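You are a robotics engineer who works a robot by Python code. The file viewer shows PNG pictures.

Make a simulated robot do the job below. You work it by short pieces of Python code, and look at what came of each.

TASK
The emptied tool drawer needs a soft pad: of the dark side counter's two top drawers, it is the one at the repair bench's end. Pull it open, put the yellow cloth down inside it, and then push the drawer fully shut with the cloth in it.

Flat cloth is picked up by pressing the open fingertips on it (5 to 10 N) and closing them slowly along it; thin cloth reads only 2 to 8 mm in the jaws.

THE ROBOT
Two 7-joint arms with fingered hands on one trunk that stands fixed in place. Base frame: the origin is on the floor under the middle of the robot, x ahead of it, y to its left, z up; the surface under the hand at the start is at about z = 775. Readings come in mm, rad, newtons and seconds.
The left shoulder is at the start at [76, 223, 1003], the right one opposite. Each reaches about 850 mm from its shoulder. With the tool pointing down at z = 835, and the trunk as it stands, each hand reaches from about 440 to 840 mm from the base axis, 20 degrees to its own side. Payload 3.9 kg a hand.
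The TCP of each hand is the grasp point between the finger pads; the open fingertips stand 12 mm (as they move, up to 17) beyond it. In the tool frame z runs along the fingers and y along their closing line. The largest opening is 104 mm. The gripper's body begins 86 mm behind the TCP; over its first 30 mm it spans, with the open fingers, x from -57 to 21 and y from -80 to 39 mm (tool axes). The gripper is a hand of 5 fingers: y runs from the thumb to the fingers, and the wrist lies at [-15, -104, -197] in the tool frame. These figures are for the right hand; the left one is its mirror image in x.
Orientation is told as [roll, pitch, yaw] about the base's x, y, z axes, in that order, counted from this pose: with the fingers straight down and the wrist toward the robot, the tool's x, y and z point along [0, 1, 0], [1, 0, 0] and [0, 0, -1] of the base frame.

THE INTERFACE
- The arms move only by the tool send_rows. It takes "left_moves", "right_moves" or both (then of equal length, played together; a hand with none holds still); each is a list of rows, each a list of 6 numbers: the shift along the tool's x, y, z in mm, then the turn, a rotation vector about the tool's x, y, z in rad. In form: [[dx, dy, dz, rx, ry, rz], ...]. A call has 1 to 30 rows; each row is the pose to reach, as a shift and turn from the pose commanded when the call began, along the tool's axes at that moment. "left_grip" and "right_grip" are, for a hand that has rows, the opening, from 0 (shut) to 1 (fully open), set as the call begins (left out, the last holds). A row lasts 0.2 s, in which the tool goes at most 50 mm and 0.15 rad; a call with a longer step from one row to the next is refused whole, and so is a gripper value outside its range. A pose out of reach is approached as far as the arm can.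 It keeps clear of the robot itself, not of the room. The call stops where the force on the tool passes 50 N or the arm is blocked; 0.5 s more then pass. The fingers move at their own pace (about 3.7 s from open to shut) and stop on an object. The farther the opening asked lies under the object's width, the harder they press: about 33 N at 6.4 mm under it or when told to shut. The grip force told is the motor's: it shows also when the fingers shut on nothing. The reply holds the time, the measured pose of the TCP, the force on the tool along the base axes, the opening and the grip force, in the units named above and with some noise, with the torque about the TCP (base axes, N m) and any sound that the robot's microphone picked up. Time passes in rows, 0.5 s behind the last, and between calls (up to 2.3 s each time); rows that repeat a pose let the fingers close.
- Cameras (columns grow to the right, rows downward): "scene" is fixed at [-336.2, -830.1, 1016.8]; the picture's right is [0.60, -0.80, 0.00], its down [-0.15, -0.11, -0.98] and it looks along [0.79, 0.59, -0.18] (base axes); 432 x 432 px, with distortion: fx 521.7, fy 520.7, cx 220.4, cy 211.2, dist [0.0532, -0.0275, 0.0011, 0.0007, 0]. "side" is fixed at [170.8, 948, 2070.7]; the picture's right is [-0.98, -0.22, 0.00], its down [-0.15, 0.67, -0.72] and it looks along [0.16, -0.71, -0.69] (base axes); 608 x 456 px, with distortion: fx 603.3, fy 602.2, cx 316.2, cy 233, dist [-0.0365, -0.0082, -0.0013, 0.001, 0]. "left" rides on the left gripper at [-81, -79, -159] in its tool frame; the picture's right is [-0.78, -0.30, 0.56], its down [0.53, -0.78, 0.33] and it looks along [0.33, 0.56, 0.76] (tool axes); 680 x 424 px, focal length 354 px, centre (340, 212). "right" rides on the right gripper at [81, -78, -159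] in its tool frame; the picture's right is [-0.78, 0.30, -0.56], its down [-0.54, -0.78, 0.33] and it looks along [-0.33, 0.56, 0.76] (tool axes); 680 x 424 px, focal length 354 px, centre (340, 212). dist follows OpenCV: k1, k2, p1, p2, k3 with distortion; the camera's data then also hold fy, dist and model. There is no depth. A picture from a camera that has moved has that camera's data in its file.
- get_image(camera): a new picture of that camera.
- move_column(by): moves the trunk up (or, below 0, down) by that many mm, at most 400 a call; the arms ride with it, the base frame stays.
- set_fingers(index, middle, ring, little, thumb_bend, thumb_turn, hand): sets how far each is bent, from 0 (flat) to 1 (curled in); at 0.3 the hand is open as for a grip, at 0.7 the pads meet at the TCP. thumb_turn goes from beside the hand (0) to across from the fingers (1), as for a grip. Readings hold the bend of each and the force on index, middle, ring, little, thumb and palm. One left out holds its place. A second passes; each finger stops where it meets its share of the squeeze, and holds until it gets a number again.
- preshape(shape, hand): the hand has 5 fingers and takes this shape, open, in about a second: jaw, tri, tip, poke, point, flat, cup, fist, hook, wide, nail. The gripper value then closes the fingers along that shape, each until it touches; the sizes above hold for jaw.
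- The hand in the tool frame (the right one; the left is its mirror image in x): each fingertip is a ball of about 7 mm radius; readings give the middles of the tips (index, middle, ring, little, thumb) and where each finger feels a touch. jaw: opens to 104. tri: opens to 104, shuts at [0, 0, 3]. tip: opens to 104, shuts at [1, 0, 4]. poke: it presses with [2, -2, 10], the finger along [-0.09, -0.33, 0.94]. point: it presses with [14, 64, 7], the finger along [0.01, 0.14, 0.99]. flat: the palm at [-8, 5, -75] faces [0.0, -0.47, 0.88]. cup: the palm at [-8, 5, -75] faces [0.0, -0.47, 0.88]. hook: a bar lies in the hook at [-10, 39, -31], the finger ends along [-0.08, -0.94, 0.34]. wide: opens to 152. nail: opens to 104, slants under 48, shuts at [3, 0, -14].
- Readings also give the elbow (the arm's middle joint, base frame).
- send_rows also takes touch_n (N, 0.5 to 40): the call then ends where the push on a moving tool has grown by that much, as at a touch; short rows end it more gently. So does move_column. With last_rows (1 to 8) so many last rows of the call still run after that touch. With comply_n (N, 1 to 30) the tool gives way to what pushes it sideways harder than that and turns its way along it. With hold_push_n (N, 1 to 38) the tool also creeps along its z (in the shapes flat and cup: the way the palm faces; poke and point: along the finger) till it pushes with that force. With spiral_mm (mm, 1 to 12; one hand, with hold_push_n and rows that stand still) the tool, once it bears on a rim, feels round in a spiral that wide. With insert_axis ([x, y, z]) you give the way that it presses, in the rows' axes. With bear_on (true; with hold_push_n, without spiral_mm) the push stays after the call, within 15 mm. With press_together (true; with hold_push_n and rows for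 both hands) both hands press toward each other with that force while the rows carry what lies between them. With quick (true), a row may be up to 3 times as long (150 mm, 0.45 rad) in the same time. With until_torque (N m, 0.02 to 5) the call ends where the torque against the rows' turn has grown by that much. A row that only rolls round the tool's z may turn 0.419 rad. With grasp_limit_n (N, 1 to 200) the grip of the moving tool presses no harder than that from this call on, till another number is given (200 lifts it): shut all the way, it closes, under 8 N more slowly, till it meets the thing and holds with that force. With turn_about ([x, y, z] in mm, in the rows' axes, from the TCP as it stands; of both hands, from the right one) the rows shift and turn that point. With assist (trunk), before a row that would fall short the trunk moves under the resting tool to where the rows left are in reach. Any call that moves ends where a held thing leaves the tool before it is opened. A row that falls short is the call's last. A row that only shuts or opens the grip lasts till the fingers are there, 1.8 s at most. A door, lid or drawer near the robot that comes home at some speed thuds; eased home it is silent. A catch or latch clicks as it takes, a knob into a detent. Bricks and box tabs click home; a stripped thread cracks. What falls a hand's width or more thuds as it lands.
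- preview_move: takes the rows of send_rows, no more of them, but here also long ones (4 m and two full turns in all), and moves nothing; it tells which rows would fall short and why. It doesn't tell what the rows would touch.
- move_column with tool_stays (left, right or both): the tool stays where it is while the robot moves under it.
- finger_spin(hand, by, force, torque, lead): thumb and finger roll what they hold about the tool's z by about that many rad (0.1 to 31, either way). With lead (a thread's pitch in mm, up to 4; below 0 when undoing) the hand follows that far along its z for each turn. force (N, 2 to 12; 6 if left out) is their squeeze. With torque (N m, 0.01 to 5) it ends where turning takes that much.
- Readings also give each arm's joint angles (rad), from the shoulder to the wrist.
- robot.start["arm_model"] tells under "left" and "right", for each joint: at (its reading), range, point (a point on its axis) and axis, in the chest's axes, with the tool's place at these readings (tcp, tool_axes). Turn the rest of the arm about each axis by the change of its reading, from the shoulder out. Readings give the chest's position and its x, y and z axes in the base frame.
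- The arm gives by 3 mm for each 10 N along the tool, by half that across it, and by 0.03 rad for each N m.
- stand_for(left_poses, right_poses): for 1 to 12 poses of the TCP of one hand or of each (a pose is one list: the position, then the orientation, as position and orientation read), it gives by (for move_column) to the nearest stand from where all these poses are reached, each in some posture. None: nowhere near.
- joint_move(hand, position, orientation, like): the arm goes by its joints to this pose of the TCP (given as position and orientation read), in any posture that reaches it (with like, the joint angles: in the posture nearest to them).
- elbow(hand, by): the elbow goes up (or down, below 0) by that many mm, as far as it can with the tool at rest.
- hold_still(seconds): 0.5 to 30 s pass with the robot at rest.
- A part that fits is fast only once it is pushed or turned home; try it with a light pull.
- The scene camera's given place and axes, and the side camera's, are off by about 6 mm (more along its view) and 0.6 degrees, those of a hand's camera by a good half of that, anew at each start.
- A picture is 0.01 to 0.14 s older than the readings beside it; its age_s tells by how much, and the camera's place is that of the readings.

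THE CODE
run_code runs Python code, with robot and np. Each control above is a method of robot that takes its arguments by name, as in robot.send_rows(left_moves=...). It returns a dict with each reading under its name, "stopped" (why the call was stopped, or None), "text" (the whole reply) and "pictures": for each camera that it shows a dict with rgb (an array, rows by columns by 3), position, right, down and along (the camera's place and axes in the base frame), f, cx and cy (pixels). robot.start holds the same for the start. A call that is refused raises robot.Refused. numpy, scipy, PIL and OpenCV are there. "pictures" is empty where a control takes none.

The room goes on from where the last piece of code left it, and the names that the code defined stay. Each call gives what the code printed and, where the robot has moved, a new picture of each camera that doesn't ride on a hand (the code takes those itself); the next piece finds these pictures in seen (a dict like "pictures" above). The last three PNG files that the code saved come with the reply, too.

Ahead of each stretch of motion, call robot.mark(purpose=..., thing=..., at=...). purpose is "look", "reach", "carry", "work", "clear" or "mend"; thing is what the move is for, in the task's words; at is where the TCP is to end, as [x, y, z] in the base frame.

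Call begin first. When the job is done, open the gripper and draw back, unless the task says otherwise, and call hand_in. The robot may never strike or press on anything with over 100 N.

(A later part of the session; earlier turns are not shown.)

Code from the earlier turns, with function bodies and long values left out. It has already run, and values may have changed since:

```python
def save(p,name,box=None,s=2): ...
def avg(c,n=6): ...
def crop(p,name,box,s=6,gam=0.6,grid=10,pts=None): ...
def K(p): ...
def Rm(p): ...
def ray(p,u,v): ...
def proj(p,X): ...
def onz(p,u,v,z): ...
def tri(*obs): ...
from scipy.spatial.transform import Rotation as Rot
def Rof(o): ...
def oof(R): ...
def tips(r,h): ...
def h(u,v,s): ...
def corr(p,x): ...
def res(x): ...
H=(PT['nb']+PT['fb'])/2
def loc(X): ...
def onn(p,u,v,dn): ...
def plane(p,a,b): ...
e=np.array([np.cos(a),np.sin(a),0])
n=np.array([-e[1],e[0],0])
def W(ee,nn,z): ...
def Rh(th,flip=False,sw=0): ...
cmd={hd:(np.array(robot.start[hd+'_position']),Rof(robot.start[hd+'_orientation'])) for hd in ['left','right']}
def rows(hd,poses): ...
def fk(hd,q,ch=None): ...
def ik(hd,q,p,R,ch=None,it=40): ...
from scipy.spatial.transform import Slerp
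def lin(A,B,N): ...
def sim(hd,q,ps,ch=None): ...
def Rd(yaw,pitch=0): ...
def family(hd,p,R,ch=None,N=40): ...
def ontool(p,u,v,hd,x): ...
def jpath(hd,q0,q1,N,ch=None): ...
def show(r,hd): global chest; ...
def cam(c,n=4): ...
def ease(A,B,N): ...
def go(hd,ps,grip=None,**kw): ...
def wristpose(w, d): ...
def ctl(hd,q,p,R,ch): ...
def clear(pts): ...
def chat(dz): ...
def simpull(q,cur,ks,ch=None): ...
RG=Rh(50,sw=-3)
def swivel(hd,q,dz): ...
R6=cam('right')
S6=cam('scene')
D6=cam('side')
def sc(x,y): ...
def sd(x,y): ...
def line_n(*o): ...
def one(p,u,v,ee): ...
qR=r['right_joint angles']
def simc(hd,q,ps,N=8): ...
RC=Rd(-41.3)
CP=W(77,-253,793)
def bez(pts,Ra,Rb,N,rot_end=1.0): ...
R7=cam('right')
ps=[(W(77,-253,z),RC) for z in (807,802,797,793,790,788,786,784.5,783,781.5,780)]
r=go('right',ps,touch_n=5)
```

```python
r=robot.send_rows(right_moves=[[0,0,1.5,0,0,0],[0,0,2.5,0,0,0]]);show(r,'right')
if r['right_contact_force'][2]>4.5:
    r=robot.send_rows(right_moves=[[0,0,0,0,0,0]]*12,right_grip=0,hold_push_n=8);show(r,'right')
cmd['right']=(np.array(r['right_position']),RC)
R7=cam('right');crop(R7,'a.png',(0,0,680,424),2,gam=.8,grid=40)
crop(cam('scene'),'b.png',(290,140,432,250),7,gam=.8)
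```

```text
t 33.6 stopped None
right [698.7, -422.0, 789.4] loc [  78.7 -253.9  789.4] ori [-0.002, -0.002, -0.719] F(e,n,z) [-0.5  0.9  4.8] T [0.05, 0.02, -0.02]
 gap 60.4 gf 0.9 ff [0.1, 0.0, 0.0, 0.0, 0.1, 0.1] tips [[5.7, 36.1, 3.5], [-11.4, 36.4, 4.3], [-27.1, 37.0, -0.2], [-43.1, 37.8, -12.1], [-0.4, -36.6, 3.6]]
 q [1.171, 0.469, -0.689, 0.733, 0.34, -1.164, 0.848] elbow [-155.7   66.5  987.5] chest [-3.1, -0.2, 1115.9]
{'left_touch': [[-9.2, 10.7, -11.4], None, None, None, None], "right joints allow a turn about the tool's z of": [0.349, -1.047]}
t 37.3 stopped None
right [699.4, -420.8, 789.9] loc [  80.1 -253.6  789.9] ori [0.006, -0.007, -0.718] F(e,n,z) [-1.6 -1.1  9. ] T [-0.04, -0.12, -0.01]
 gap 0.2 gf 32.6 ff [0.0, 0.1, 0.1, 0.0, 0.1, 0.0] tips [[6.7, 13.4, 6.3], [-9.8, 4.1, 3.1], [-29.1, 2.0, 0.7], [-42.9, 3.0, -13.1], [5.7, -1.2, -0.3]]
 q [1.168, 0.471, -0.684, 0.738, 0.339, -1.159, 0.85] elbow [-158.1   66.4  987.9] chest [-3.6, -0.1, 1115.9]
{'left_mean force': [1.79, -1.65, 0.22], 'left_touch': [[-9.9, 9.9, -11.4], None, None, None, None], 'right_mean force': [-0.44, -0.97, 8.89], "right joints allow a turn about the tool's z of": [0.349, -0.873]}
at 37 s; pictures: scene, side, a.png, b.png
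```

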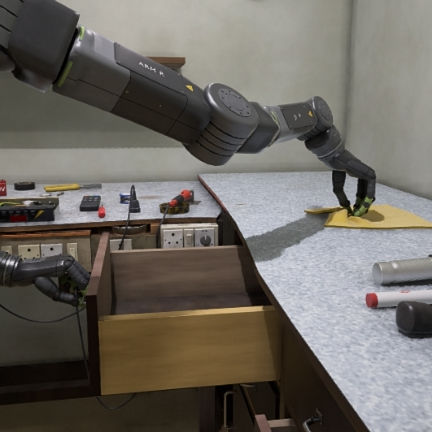

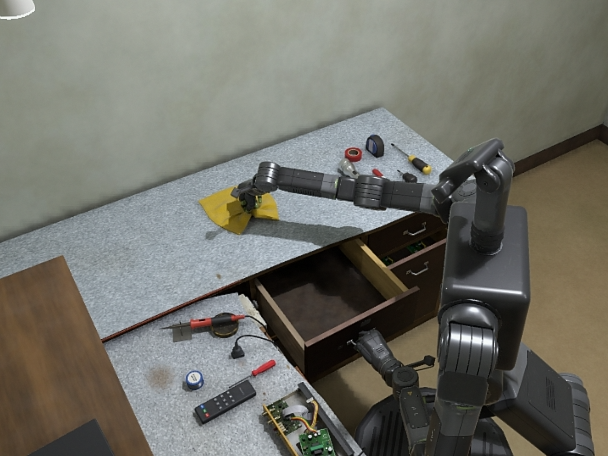

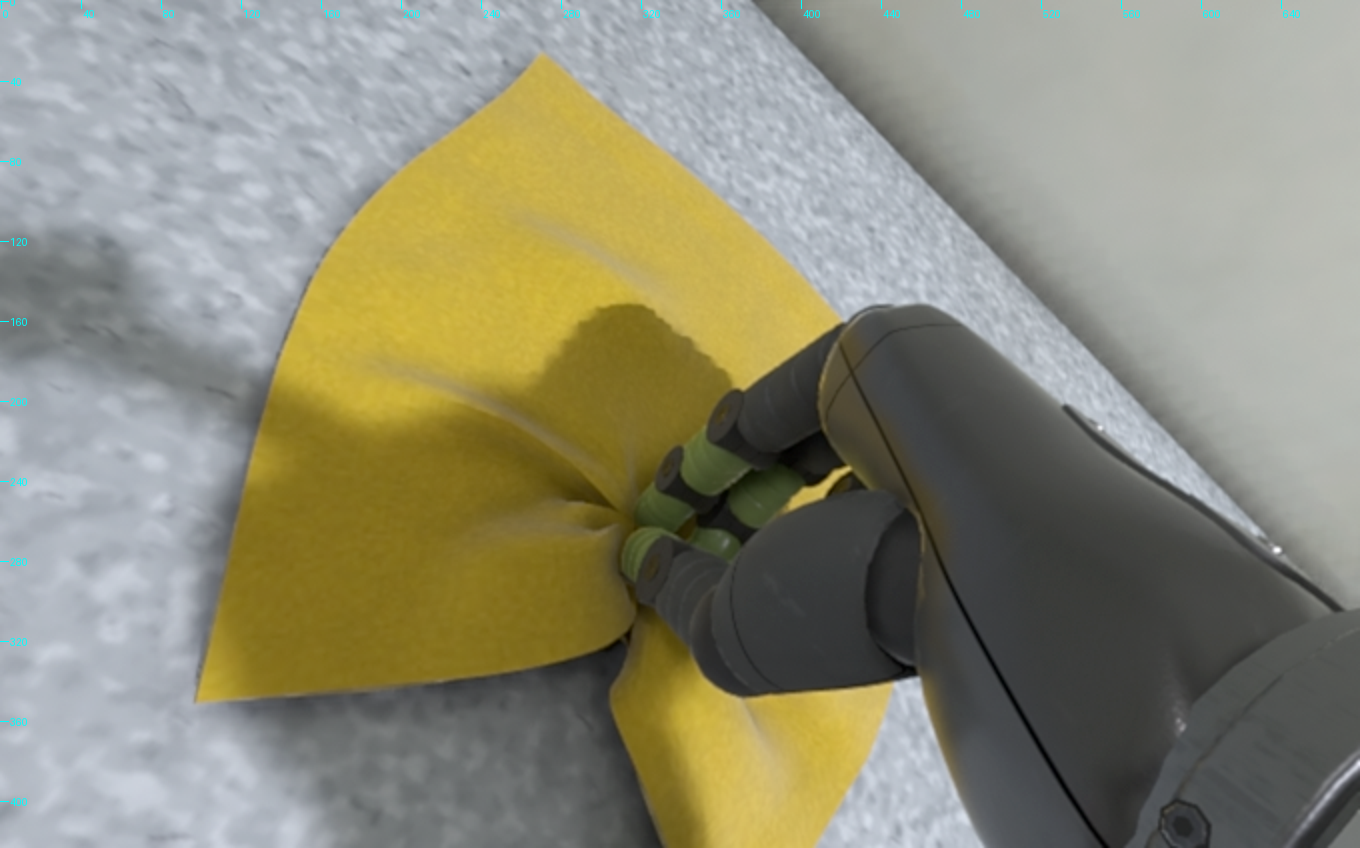

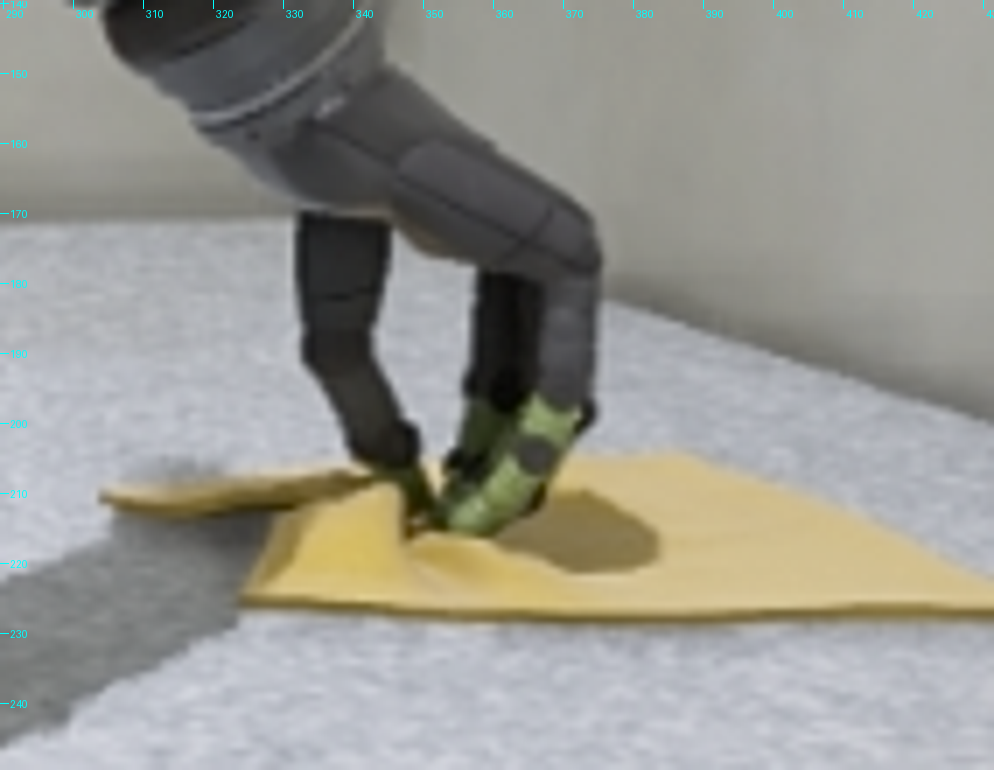

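```python
robot.mark(purpose='carry',thing='yellow cloth',at=W(-10,165,615).tolist())
ps=[(W(79,-253.5+dn,790+dz),RC) for dn,dz in [(0,4),(0,11),(0,21),(1,34),(3,49),(6,64),(9,76)]]
r=go('right',ps)
R7=cam('right');crop(R7,'a.png',(0,0,680,424),2,gam=.8,grid=40)
crop(cam('scene'),'b.png',(270,120,432,250),6,gam=.8)
```

```text
t 39.2 stopped None
right [689.3, -414.3, 859.3] loc [  77.5 -241.8  859.3] ori [0.001, 0.0, -0.716] F(e,n,z) [-0.4 -0.5  0.1] T [-0.04, -0.02, 0.02]
 gap 0.2 gf 33.2 ff [0.1, 0.1, 0.0, 0.1, 0.1, 0.1] tips [[6.7, 13.4, 6.3], [-9.8, 4.1, 3.1], [-28.9, 0.8, 0.9], [-42.3, 1.9, -12.0], [5.7, -1.2, -0.3]]
 q [1.211, 0.524, -0.653, 0.92, 0.36, -1.363, 0.829] elbow [-169.9   57.3 1000.3] chest [-2.6, -0.6, 1115.8]
{'left_touch': [[-10.1, 10.4, -10.9], None, None, None, None], "right joints allow a turn about the tool's z of": [0.524, -1.222]}
at 40 s; pictures: scene, side, a.png, b.png
```

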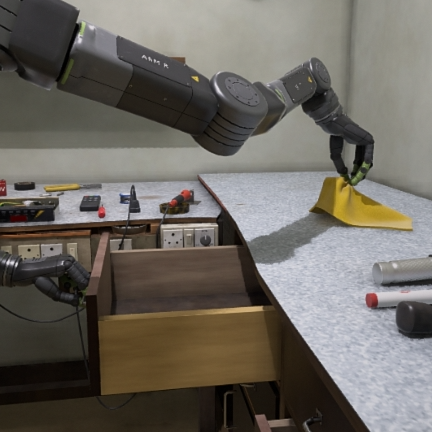

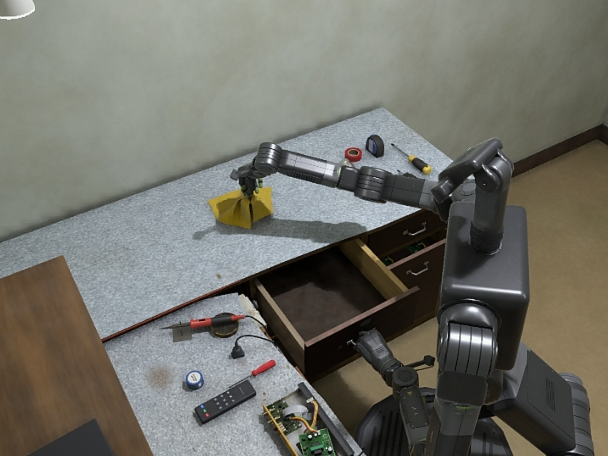

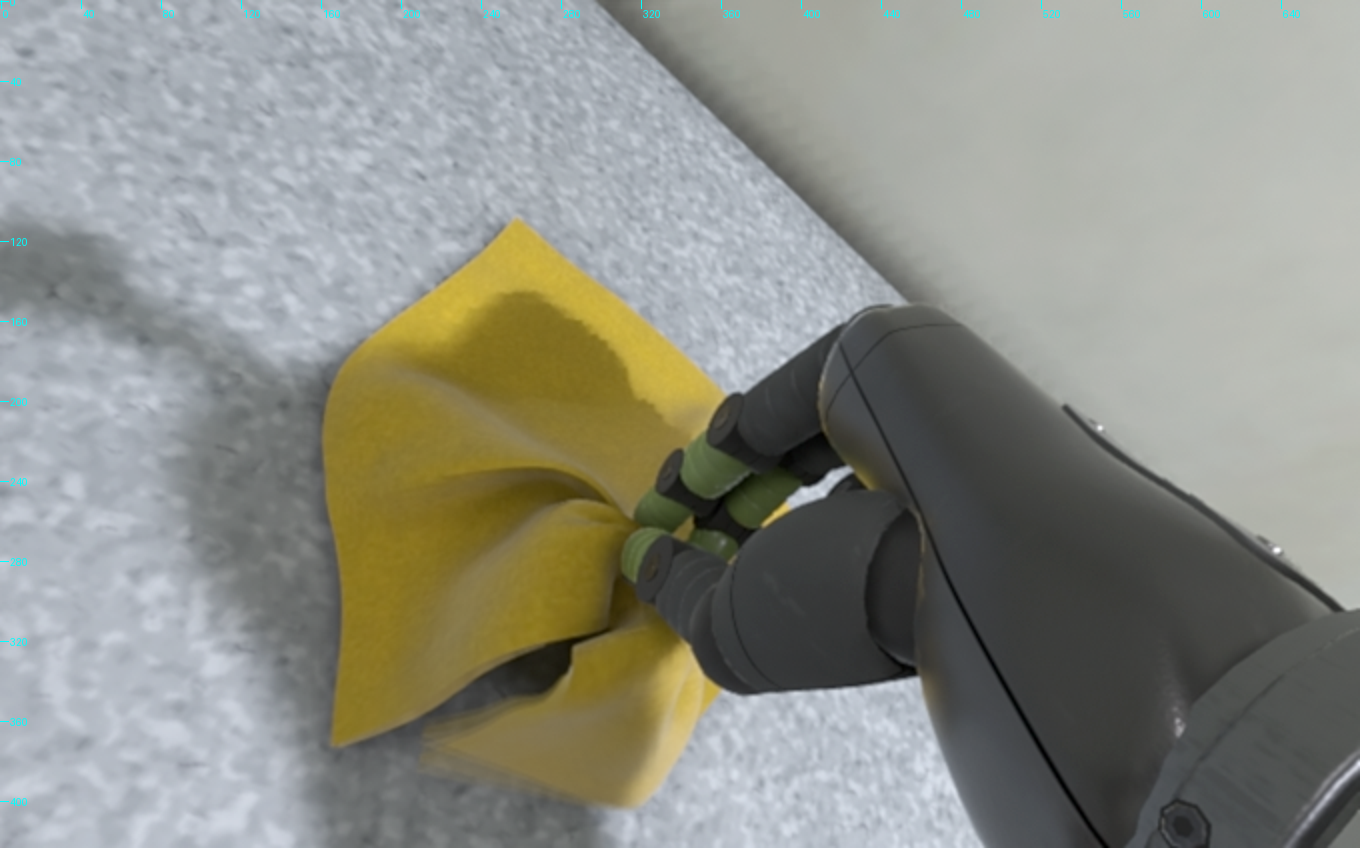

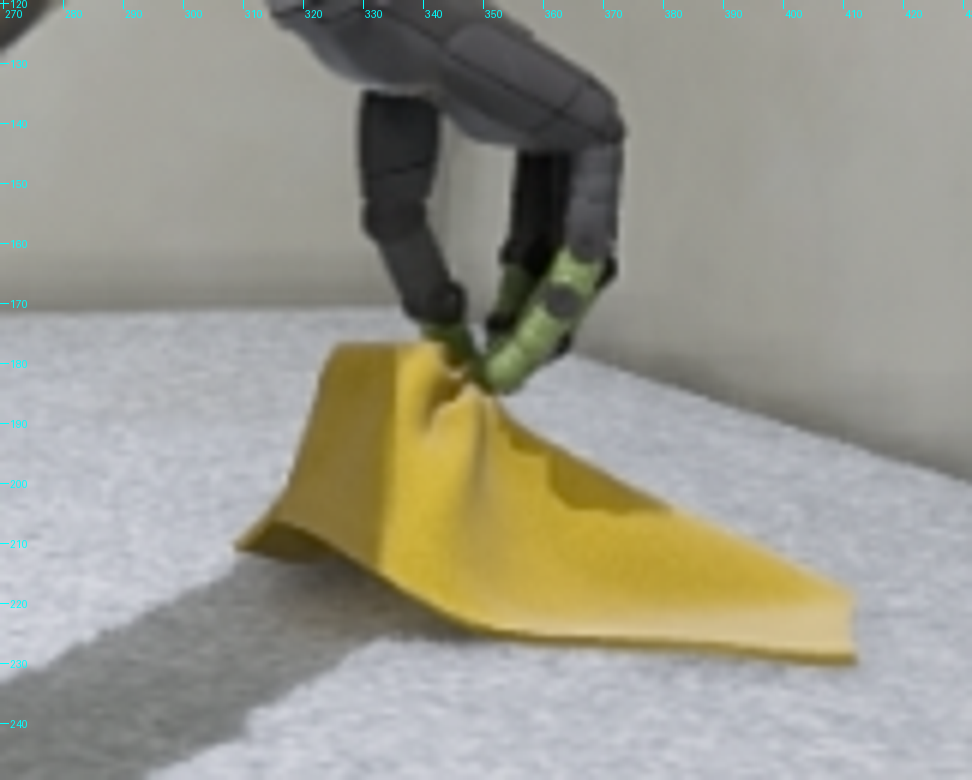

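```python
RD=Rd(-43)
ps=bez([cmd['right'][0],W(78,-225,1030),W(30,-60,1010),W(-10,75,1015),W(-10,80,900)],RC,RD,22)
print([loc(p).round().tolist() for p,_ in ps])
t=robot.preview_move(right_moves=rows('right',ps))['text'];print(t[:200])
if t.startswith('every'):
    r=go('right',ps)
    R7=cam('right',1);crop(R7,'a.png',(0,0,680,424),2,gam=.8,grid=40)
    S7=cam('scene',1);D7=cam('side',1)
    crop(S7,'b.png',(80,100,300,330),4,gam=.8,grid=20);crop(D7,'c.png',(240,160,430,360),5,gam=.8,grid=20)
```

```text
[[79.0, -243.0, 879.0], [78.0, -239.0, 894.0], [77.0, -233.0, 912.0], [75.0, -224.0, 930.0], [72.0, -211.0, 948.0], [67.0, -194.0, 963.0], [62.0, -174.0, 976.0], [56.0, -151.0, 987.0], [48.0, -126.0, 994.0], [40.0, -98.0, 999.0], [33.0, -70.0, 1000.0], [25.0, -43.0, 999.0], [17.0, -17.0, 995.0], [10.0, 7.0, 989.0], [4.0, 27.0, 981.0], [-0.0, 44.0, 970.0], [-4.0, 57.0, 959.0], [-7.0, 67.0, 946.0], [-8.0, 74.0, 933.0], [-10.0, 77.0, 920.0], [-10.0, 79.0, 909.0], [-10.0, 80.0, 900.0]]
every row is in reach
right fingertips at the last pose, as now bent (base frame): [[413.0, -252.0, 889.0], [396.0, -257.0, 892.0], [381.0, -268.0, 894.0], [372.0, -280.0, 907.0], [403.0, -242.0, 895.
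t 45.3 stopped None
right [399.5, -247.7, 894.8] loc [-10.8  80.6 894.8] ori [0.001, -0.002, -0.751] F(e,n,z) [-0.1 -0.7 -0.5] T [0.0, -0.01, 0.04]
 gap 0.2 gf 33.2 ff [0.1, 0.1, 0.1, 0.1, 0.1, 0.1] tips [[6.1, 13.9, 6.0], [-9.8, 4.1, 3.1], [-28.9, 0.8, 0.9], [-42.3, 1.9, -12.0], [5.7, -1.2, -0.3]]
 q [1.597, 0.962, -1.58, 2.356, 0.935, -1.888, 2.059] elbow [-286.3   25.1 1100.5] chest [-3.3, -0.5, 1115.8]
{'left_touch': [[-10.1, 9.6, -10.8], None, None, None, None], "right joints allow a turn about the tool's z of": [0.873, -4.887]}
at 46 s; pictures: scene, side, a.png, b.png, c.png
```

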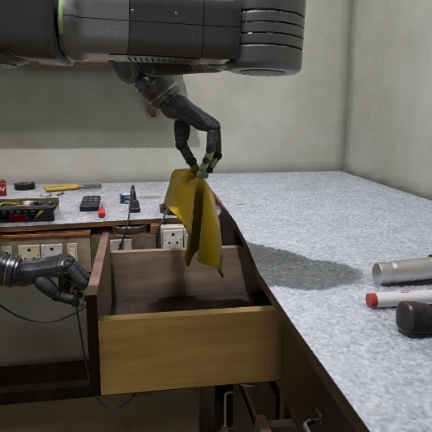

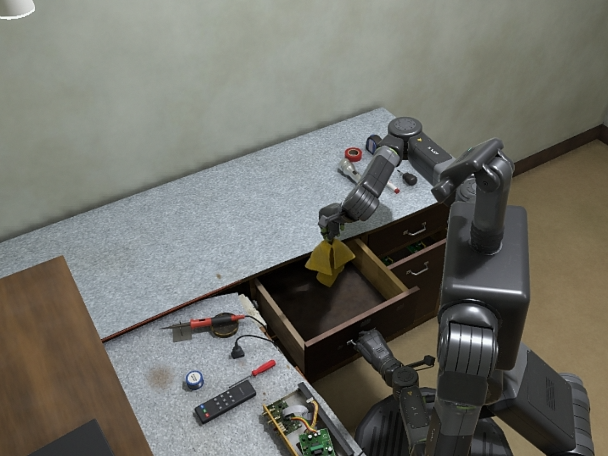

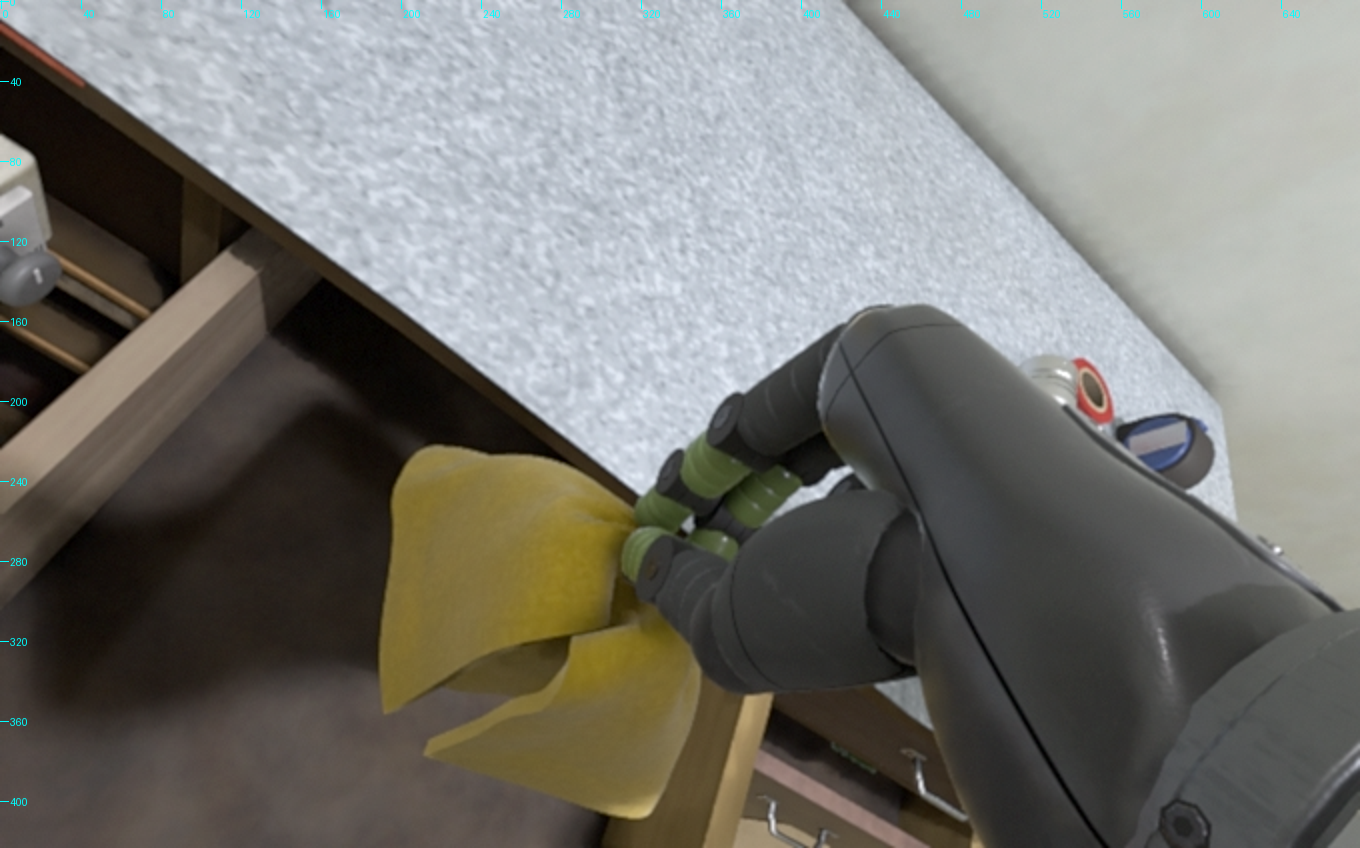

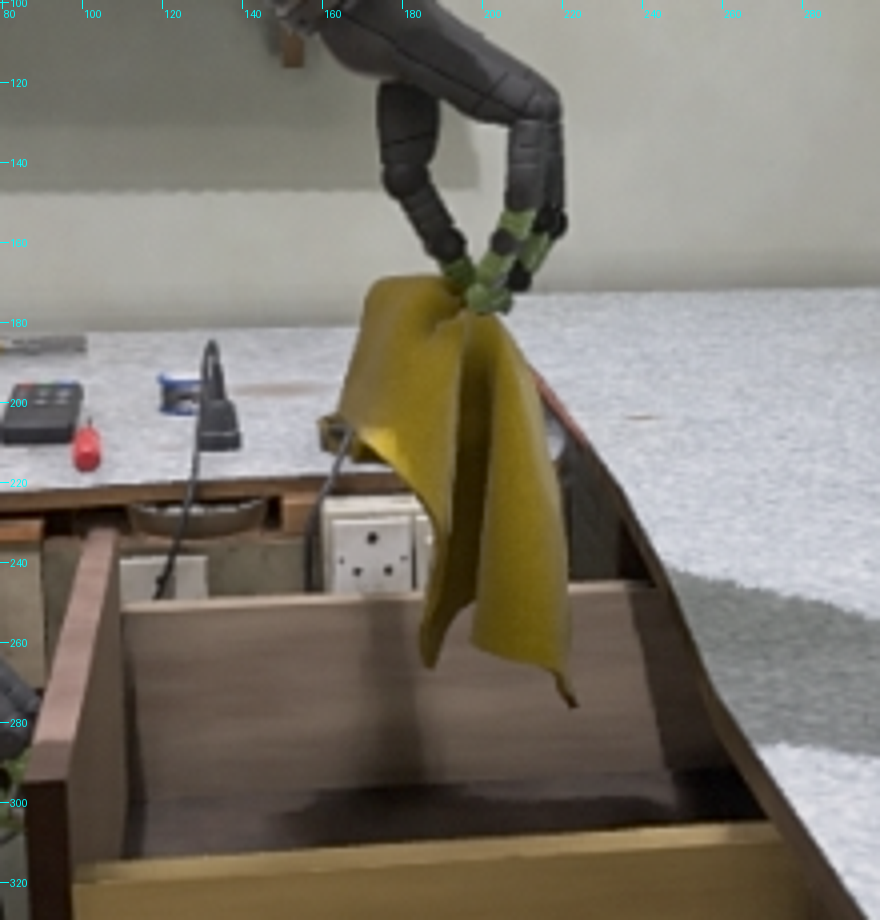

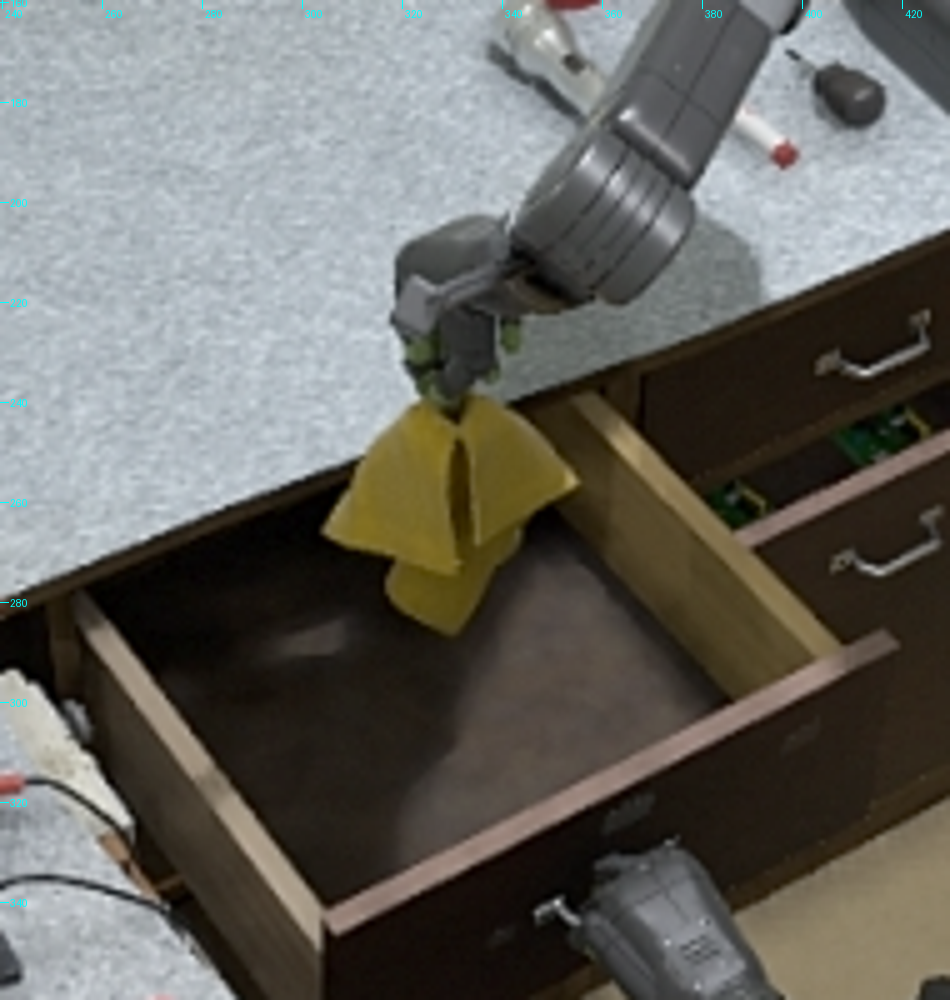

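```python
from scipy.interpolate import PchipInterpolator
def spl(keys,N):
    # keys: (e,n,z,yaw,pitch)
    Kk=np.array(keys,float);s=np.r_[0,np.cumsum(np.linalg.norm(np.diff(Kk[:,:3],axis=0),axis=1))];f=PchipInterpolator(s/s[-1],Kk)
    ts=np.linspace(0,1,N+1)[1:];ts=np.clip(.4*ts+.6*(3*ts**2-2*ts**3),0,1)
    return [(W(*k[:3]),Rd(k[3],k[4])) for k in f(ts)]
ps=spl([(-10,80,900,-43,0),(-10,66,835,-43,0),(-10,68,795,-43,-2),(-10,115,755,-43,-7),(-10,165,700,-43,-13),(-10,178,660,-43,-15),(-10,178,628,-43,-15)],22)
t=robot.preview_move(right_moves=rows('right',ps))['text'];print(t[:200])
simc('right',r['right_joint angles'],ps[3::3],3)
if t.startswith('every'):
    r=go('right',ps)
    R7=cam('right',1);crop(R7,'a.png',(0,0,680,424),2,gam=.8,grid=40)
    S7=cam('scene',1);D7=cam('side',1)
    crop(S7,'b.png',(60,150,300,380),4,gam=.8,grid=20);crop(D7,'c.png',(240,200,430,380),5,gam=.8,grid=20)
```

```text
every row is in reach
right fingertips at the last pose, as now bent (base frame): [[343.0, -182.0, 613.0], [326.0, -187.0, 619.0], [312.0, -199.0, 621.0], [305.0, -213.0, 634.0], [334.0, -173.0, 623.
   [-10.   68.6 861.5] q [ 1.86  0.94 -2.01  2.31  0.93 -1.64  2.17] er 0.0 elb [-282.   31. 1146.] wr [ -29.  172. 1059.]
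   [-10.   66.5 814.8] q [ 1.77  0.91 -2.08  2.26  0.82 -1.57  2.22] er 0.0 elb [-273.   29. 1127.] wr [ -29.  168. 1013.]
   [-10.   88.8 772.8] q [ 1.68  0.87 -2.11  2.22  0.78 -1.51  2.29] er 0.0 elb [-259.   28. 1106.] wr [-28. 177. 978.]
   [-10.  135.4 736.1] q [ 1.57  0.79 -2.11  2.23  0.77 -1.49  2.39] er 0.0 elb [-235.   30. 1080.] wr [-28. 206. 948.]
   [-10.  167.  695.8] q [ 1.47  0.73 -2.13  2.18  0.73 -1.43  2.46] er 0.0 elb [-219.   35. 1052.] wr [-27. 223. 912.]
   [-10. 178. 655.] q [ 1.38  0.68 -2.15  2.09  0.67 -1.37  2.48] er 0.0 elb [-210.   42. 1028.] wr [-27. 227. 872.]
   [-10. 178. 628.] q [ 1.32  0.66 -2.16  2.01  0.63 -1.32  2.49] er 0.0 elb [-204.   47. 1012.] wr [-27. 227. 846.]
t 51.6 stopped None
right [331.4, -177.1, 624.2] loc [ -9.3 178.7 624.2] ori [0.005, 0.26, -0.745] F(e,n,z) [ 0.6 -0.9  4. ] T [-0.03, -0.04, 0.04]
 gap 0.2 gf 32.8 ff [0.0, 0.0, 0.0, 0.0, 0.0, 0.0] tips [[6.0, 12.9, 6.5], [-9.8, 4.1, 3.1], [-28.9, 0.8, 0.9], [-42.3, 1.9, -12.0], [5.7, -1.2, -0.3]]
 q [1.056, 0.738, -1.843, 2.009, 0.518, -1.452, 2.3] elbow [-249.6   63.3  961. ] chest [-3.4, -0.1, 1115.6]
{'left_touch': [[-9.8, 10.0, -11.3], None, None, None, None], "right joints allow a turn about the tool's z of": [1.222, -6.283]}
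at 52 s; pictures: scene, side, a.png, b.png, c.png
```

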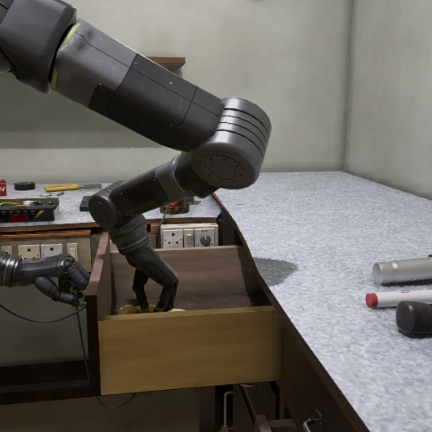

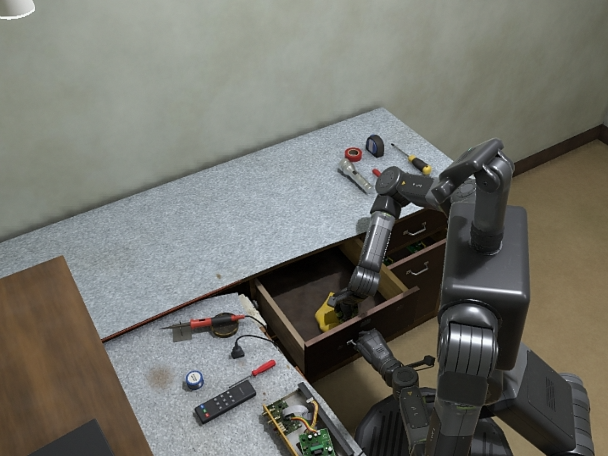

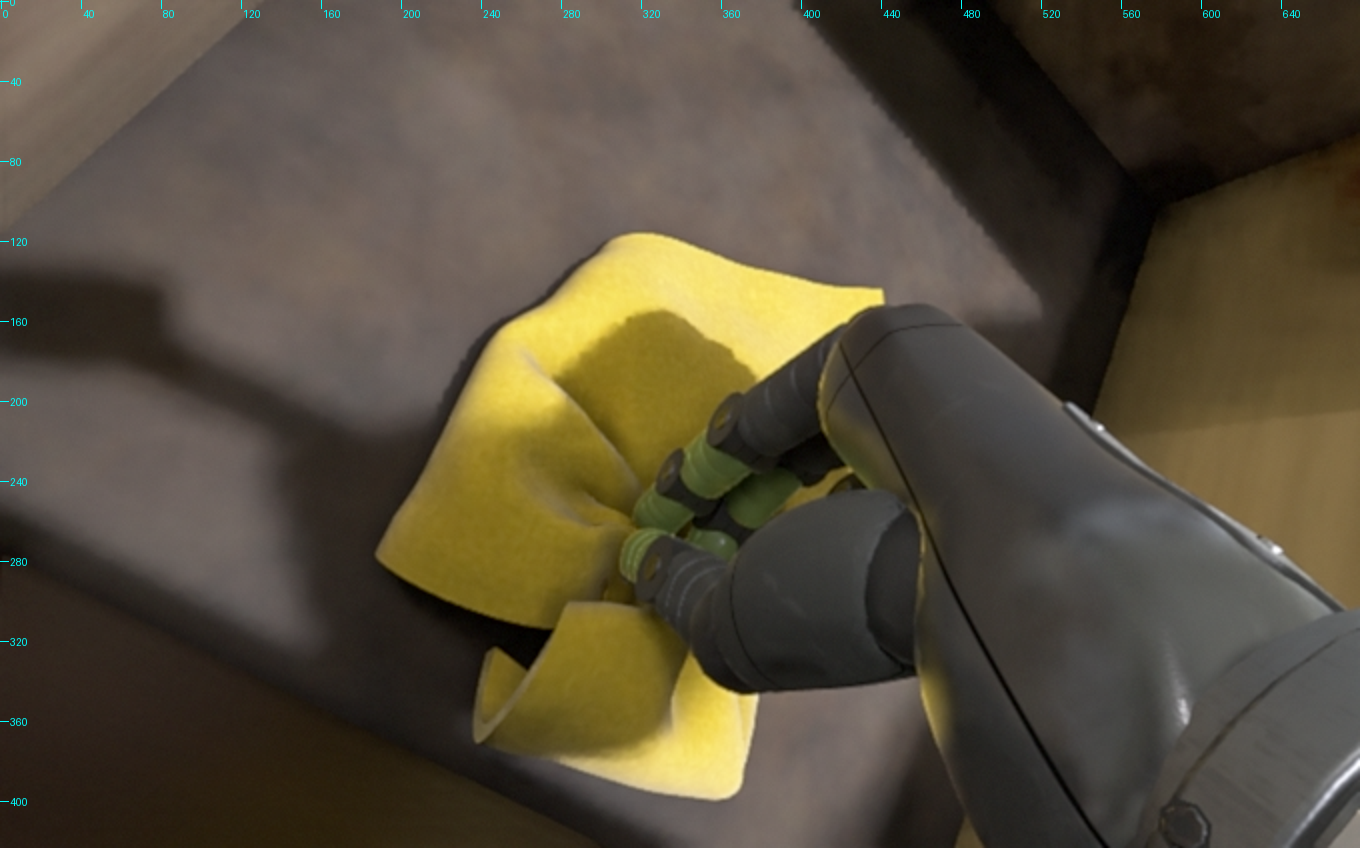

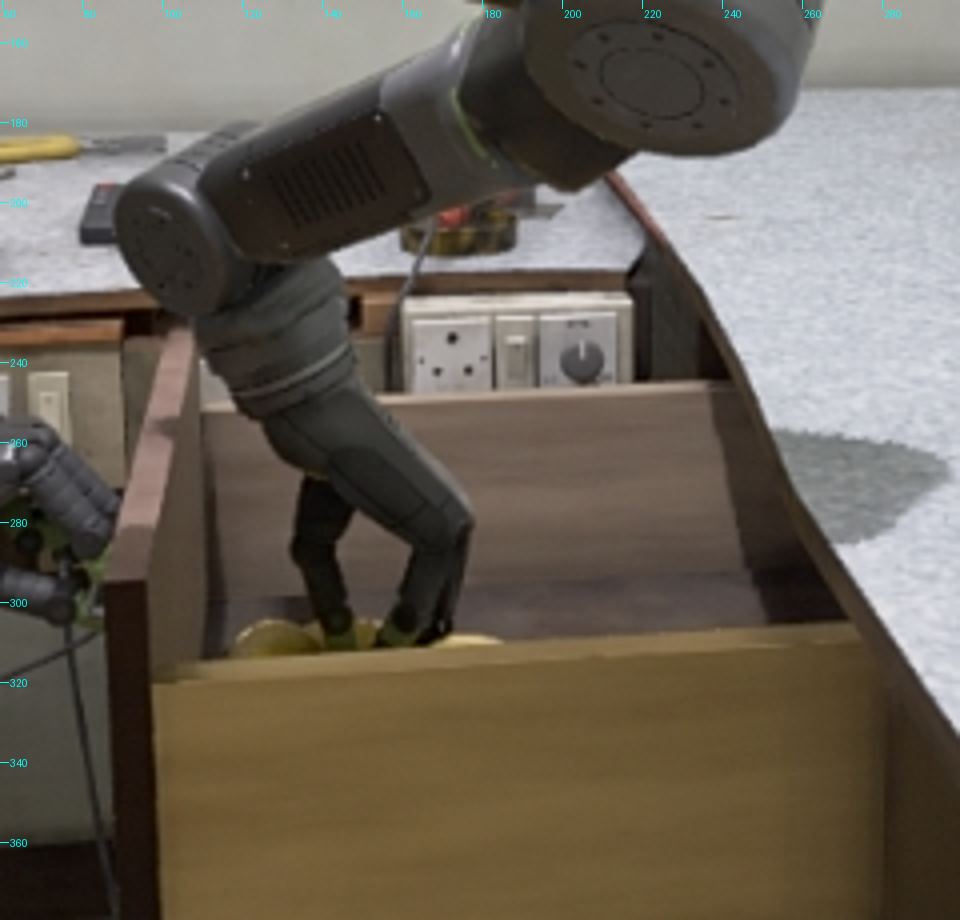

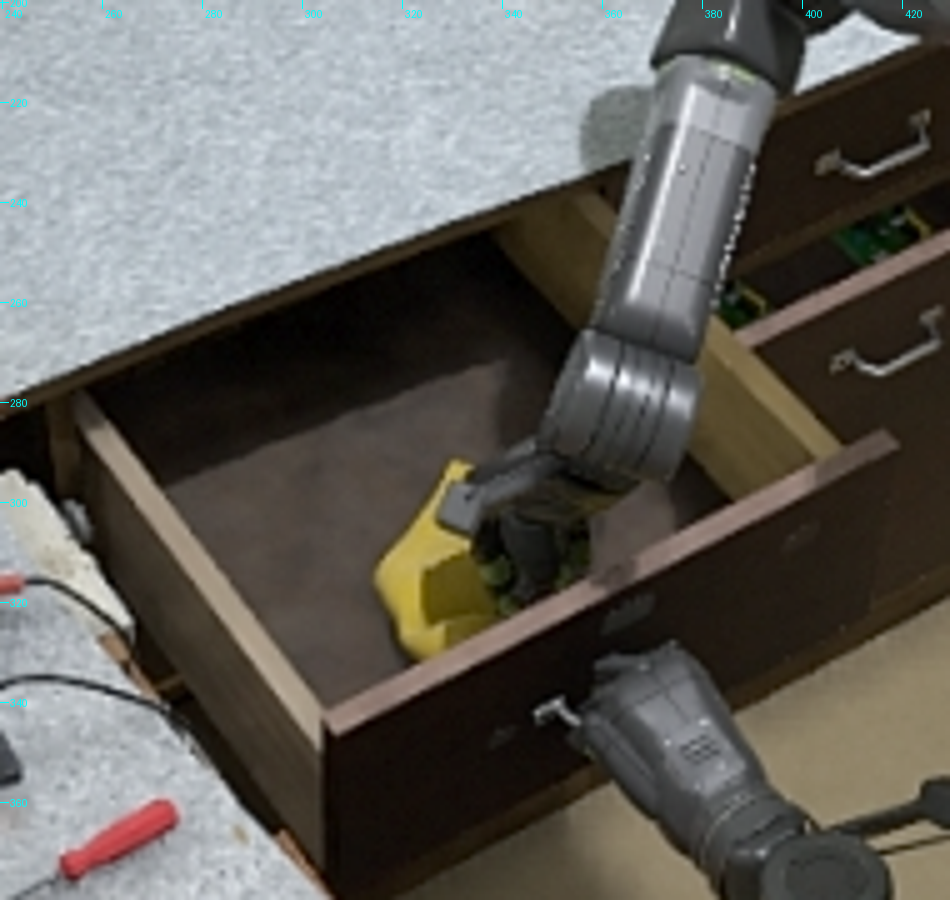

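```python
robot.mark(purpose='clear',thing='yellow cloth',at=W(-40,70,900).tolist())
RT=cmd['right'][1]
ps=[(W(-10,178-dn,628+dz),RT) for dn,dz in [(0,1),(0,2.5),(0,4.5),(0,7),(0,11),(1,18),(3,29),(6,44),(10,62),(15,82)]]
r=go('right',ps,grip=0.6)
R8=cam('right',1);crop(R8,'a.png',(0,0,680,424),2,gam=.8,grid=40)
D8=cam('side',1);crop(D8,'c.png',(240,200,430,380),5,gam=.8,grid=20)
```

```text
t 54.3 stopped None
right [339.6, -186.6, 704.7] loc [-10.2 166.1 704.7] ori [0.003, 0.261, -0.745] F(e,n,z) [ 1.1 -0.6 -0.3] T [0.02, 0.02, 0.01]
 gap 61.8 gf 0.2 ff [0.0, 0.0, 0.0, 0.0, 0.0, 0.1] tips [[5.7, 38.3, 4.3], [-10.6, 39.1, 4.1], [-28.3, 38.4, 0.5], [-41.8, 40.9, -12.7], [0.2, -38.9, 3.1]]
 q [1.211, 0.833, -1.784, 2.194, 0.682, -1.566, 2.253] elbow [-265.5   42.8 1005.1] chest [-3.3, -0.3, 1115.8]
{'left_touch': [[-9.4, 9.9, -11.0], None, None, None, None], "right joints allow a turn about the tool's z of": [1.047, -1.571]}
at 54 s; pictures: scene, side, a.png, c.png
```

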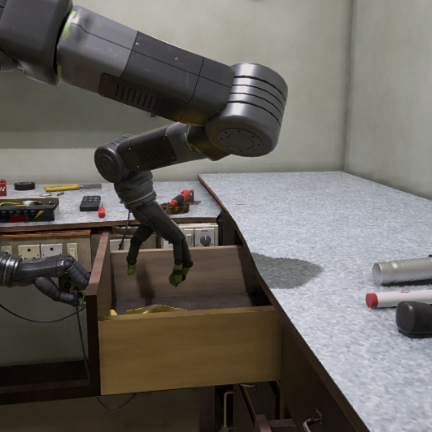

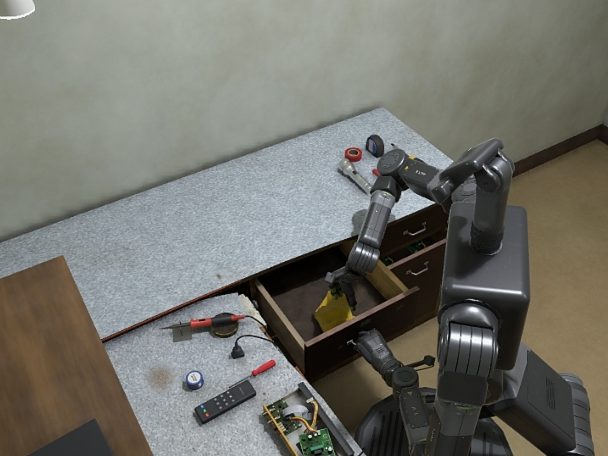

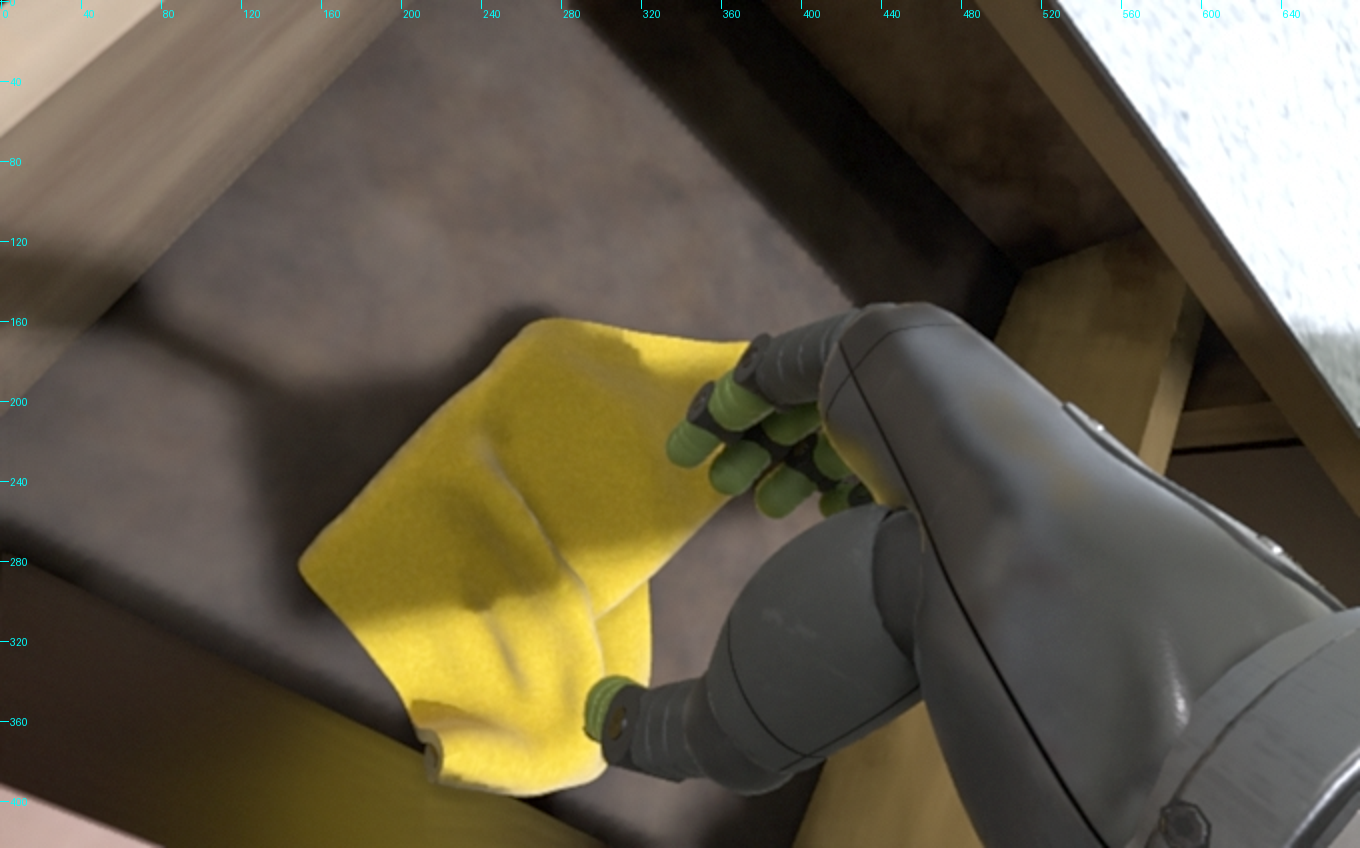

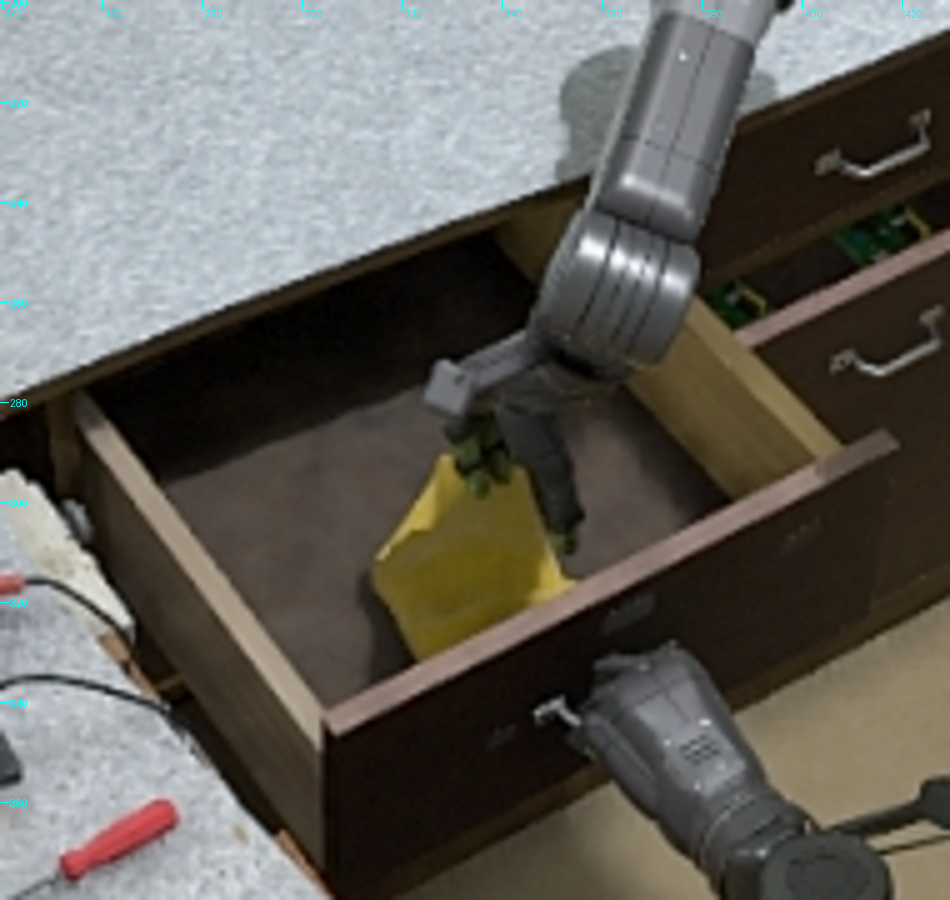

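```python
ps=spl([(-10,163,710,-43,-15),(-12,140,775,-42,-12),(-25,85,850,-35,-6),(-50,10,915,-25,0)],13)
t=robot.preview_move(right_moves=rows('right',ps))['text'];print(t[:200])
robot.mark(purpose='clear',thing='yellow cloth',at=ps[-1][0].tolist())
assert t.startswith('every')
r=go('right',ps,grip=1)
D9=cam('side',2);crop(D9,'a.png',(240,200,430,380),5,gam=.8,grid=20)
crop(cam('scene',2),'b.png',(60,200,300,400),4,gam=.8,grid=20)
show(r,'left')
ps=ease(cmd['left'],(W(0,22,653),RG),18)
q=np.array(r['left_joint angles']);cl=[]
for p,R in ps:
    q,er=ctl('left',q,p,R,None);pts=fk('left',q)[2];cl.append(clear(pts))
print(cl)
print(robot.preview_move(left_moves=rows('left',ps+[(W(0,-14,653),RG)]))['text'][:200])
```

```text
every row is in reach
right fingertips at the last pose, as now bent (base frame): [[458.0, -336.0, 906.0], [451.0, -352.0, 906.0], [443.0, -367.0, 910.0], [440.0, -380.0, 922.0], [385.0, -309.0, 907.
t 57.3 stopped None
right [419.5, -325.5, 910.2] loc [-51.4  11.3 910.2] ori [0.003, -0.003, -0.436] F(e,n,z) [-0.8 -0.4  0.1] T [0.0, 0.0, 0.0]
 gap 96.1 gf 0.0 ff [0.1, 0.0, 0.0, 0.0, 0.0, 0.0] tips [[5.8, 59.5, 2.5], [-11.0, 59.2, 4.2], [-28.4, 59.0, -0.3], [-42.3, 54.0, -16.3], [0.3, -59.9, 1.2]]
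 q [1.618, 1.319, -1.541, 2.314, 0.909, -1.485, 1.461] elbow [-397.1   61.5 1110.3] chest [-3.7, -1.4, 1115.7]
{'left_touch': [[-9.7, 10.4, -11.1], None, None, None, None], "right joints allow a turn about the tool's z of": [1.571, -4.189]}
t 57.3 stopped None
left [259.1, -93.5, 647.7] loc [ -1.7 288.9 647.7] ori [-0.049, -0.701, -0.793] F(e,n,z) [ 1.1 -1.1  0.3] T [-0.01, 0.05, 0.01]
 gap 0.0 gf 32.9 ff [1.0, 0.2, 0.1, 0.0, 0.0, 0.1] tips [[-7.9, 7.1, 3.2], [9.7, -0.7, 0.4], [24.6, -3.7, -67.0], [36.9, -4.7, -68.9], [-0.6, 1.5, -0.2]]
 q [0.073, 0.452, -1.241, 1.806, -1.346, -0.405, 1.597] elbow [153.  760.7 808.7] chest [-3.7, -1.4, 1115.7]
{'left_touch': [[-9.7, 10.4, -11.1], None, None, None, None], "right joints allow a turn about the tool's z of": [1.571, -4.189]}
[30, 29, 28, 27, 27, 27, 28, 30, 33, 37, 42, 48, 53, 56, 59, 63, 68, 70]
left hand would fall short: row 19 (row 19: the arm would meet the robot's body; short by 16.0 mm and 0.0 rad; the last pose is in reach with the trunk moved by -50.0 mm; with assist the robot looks f
at 59 s; pictures: scene, side, a.png, b.png
```

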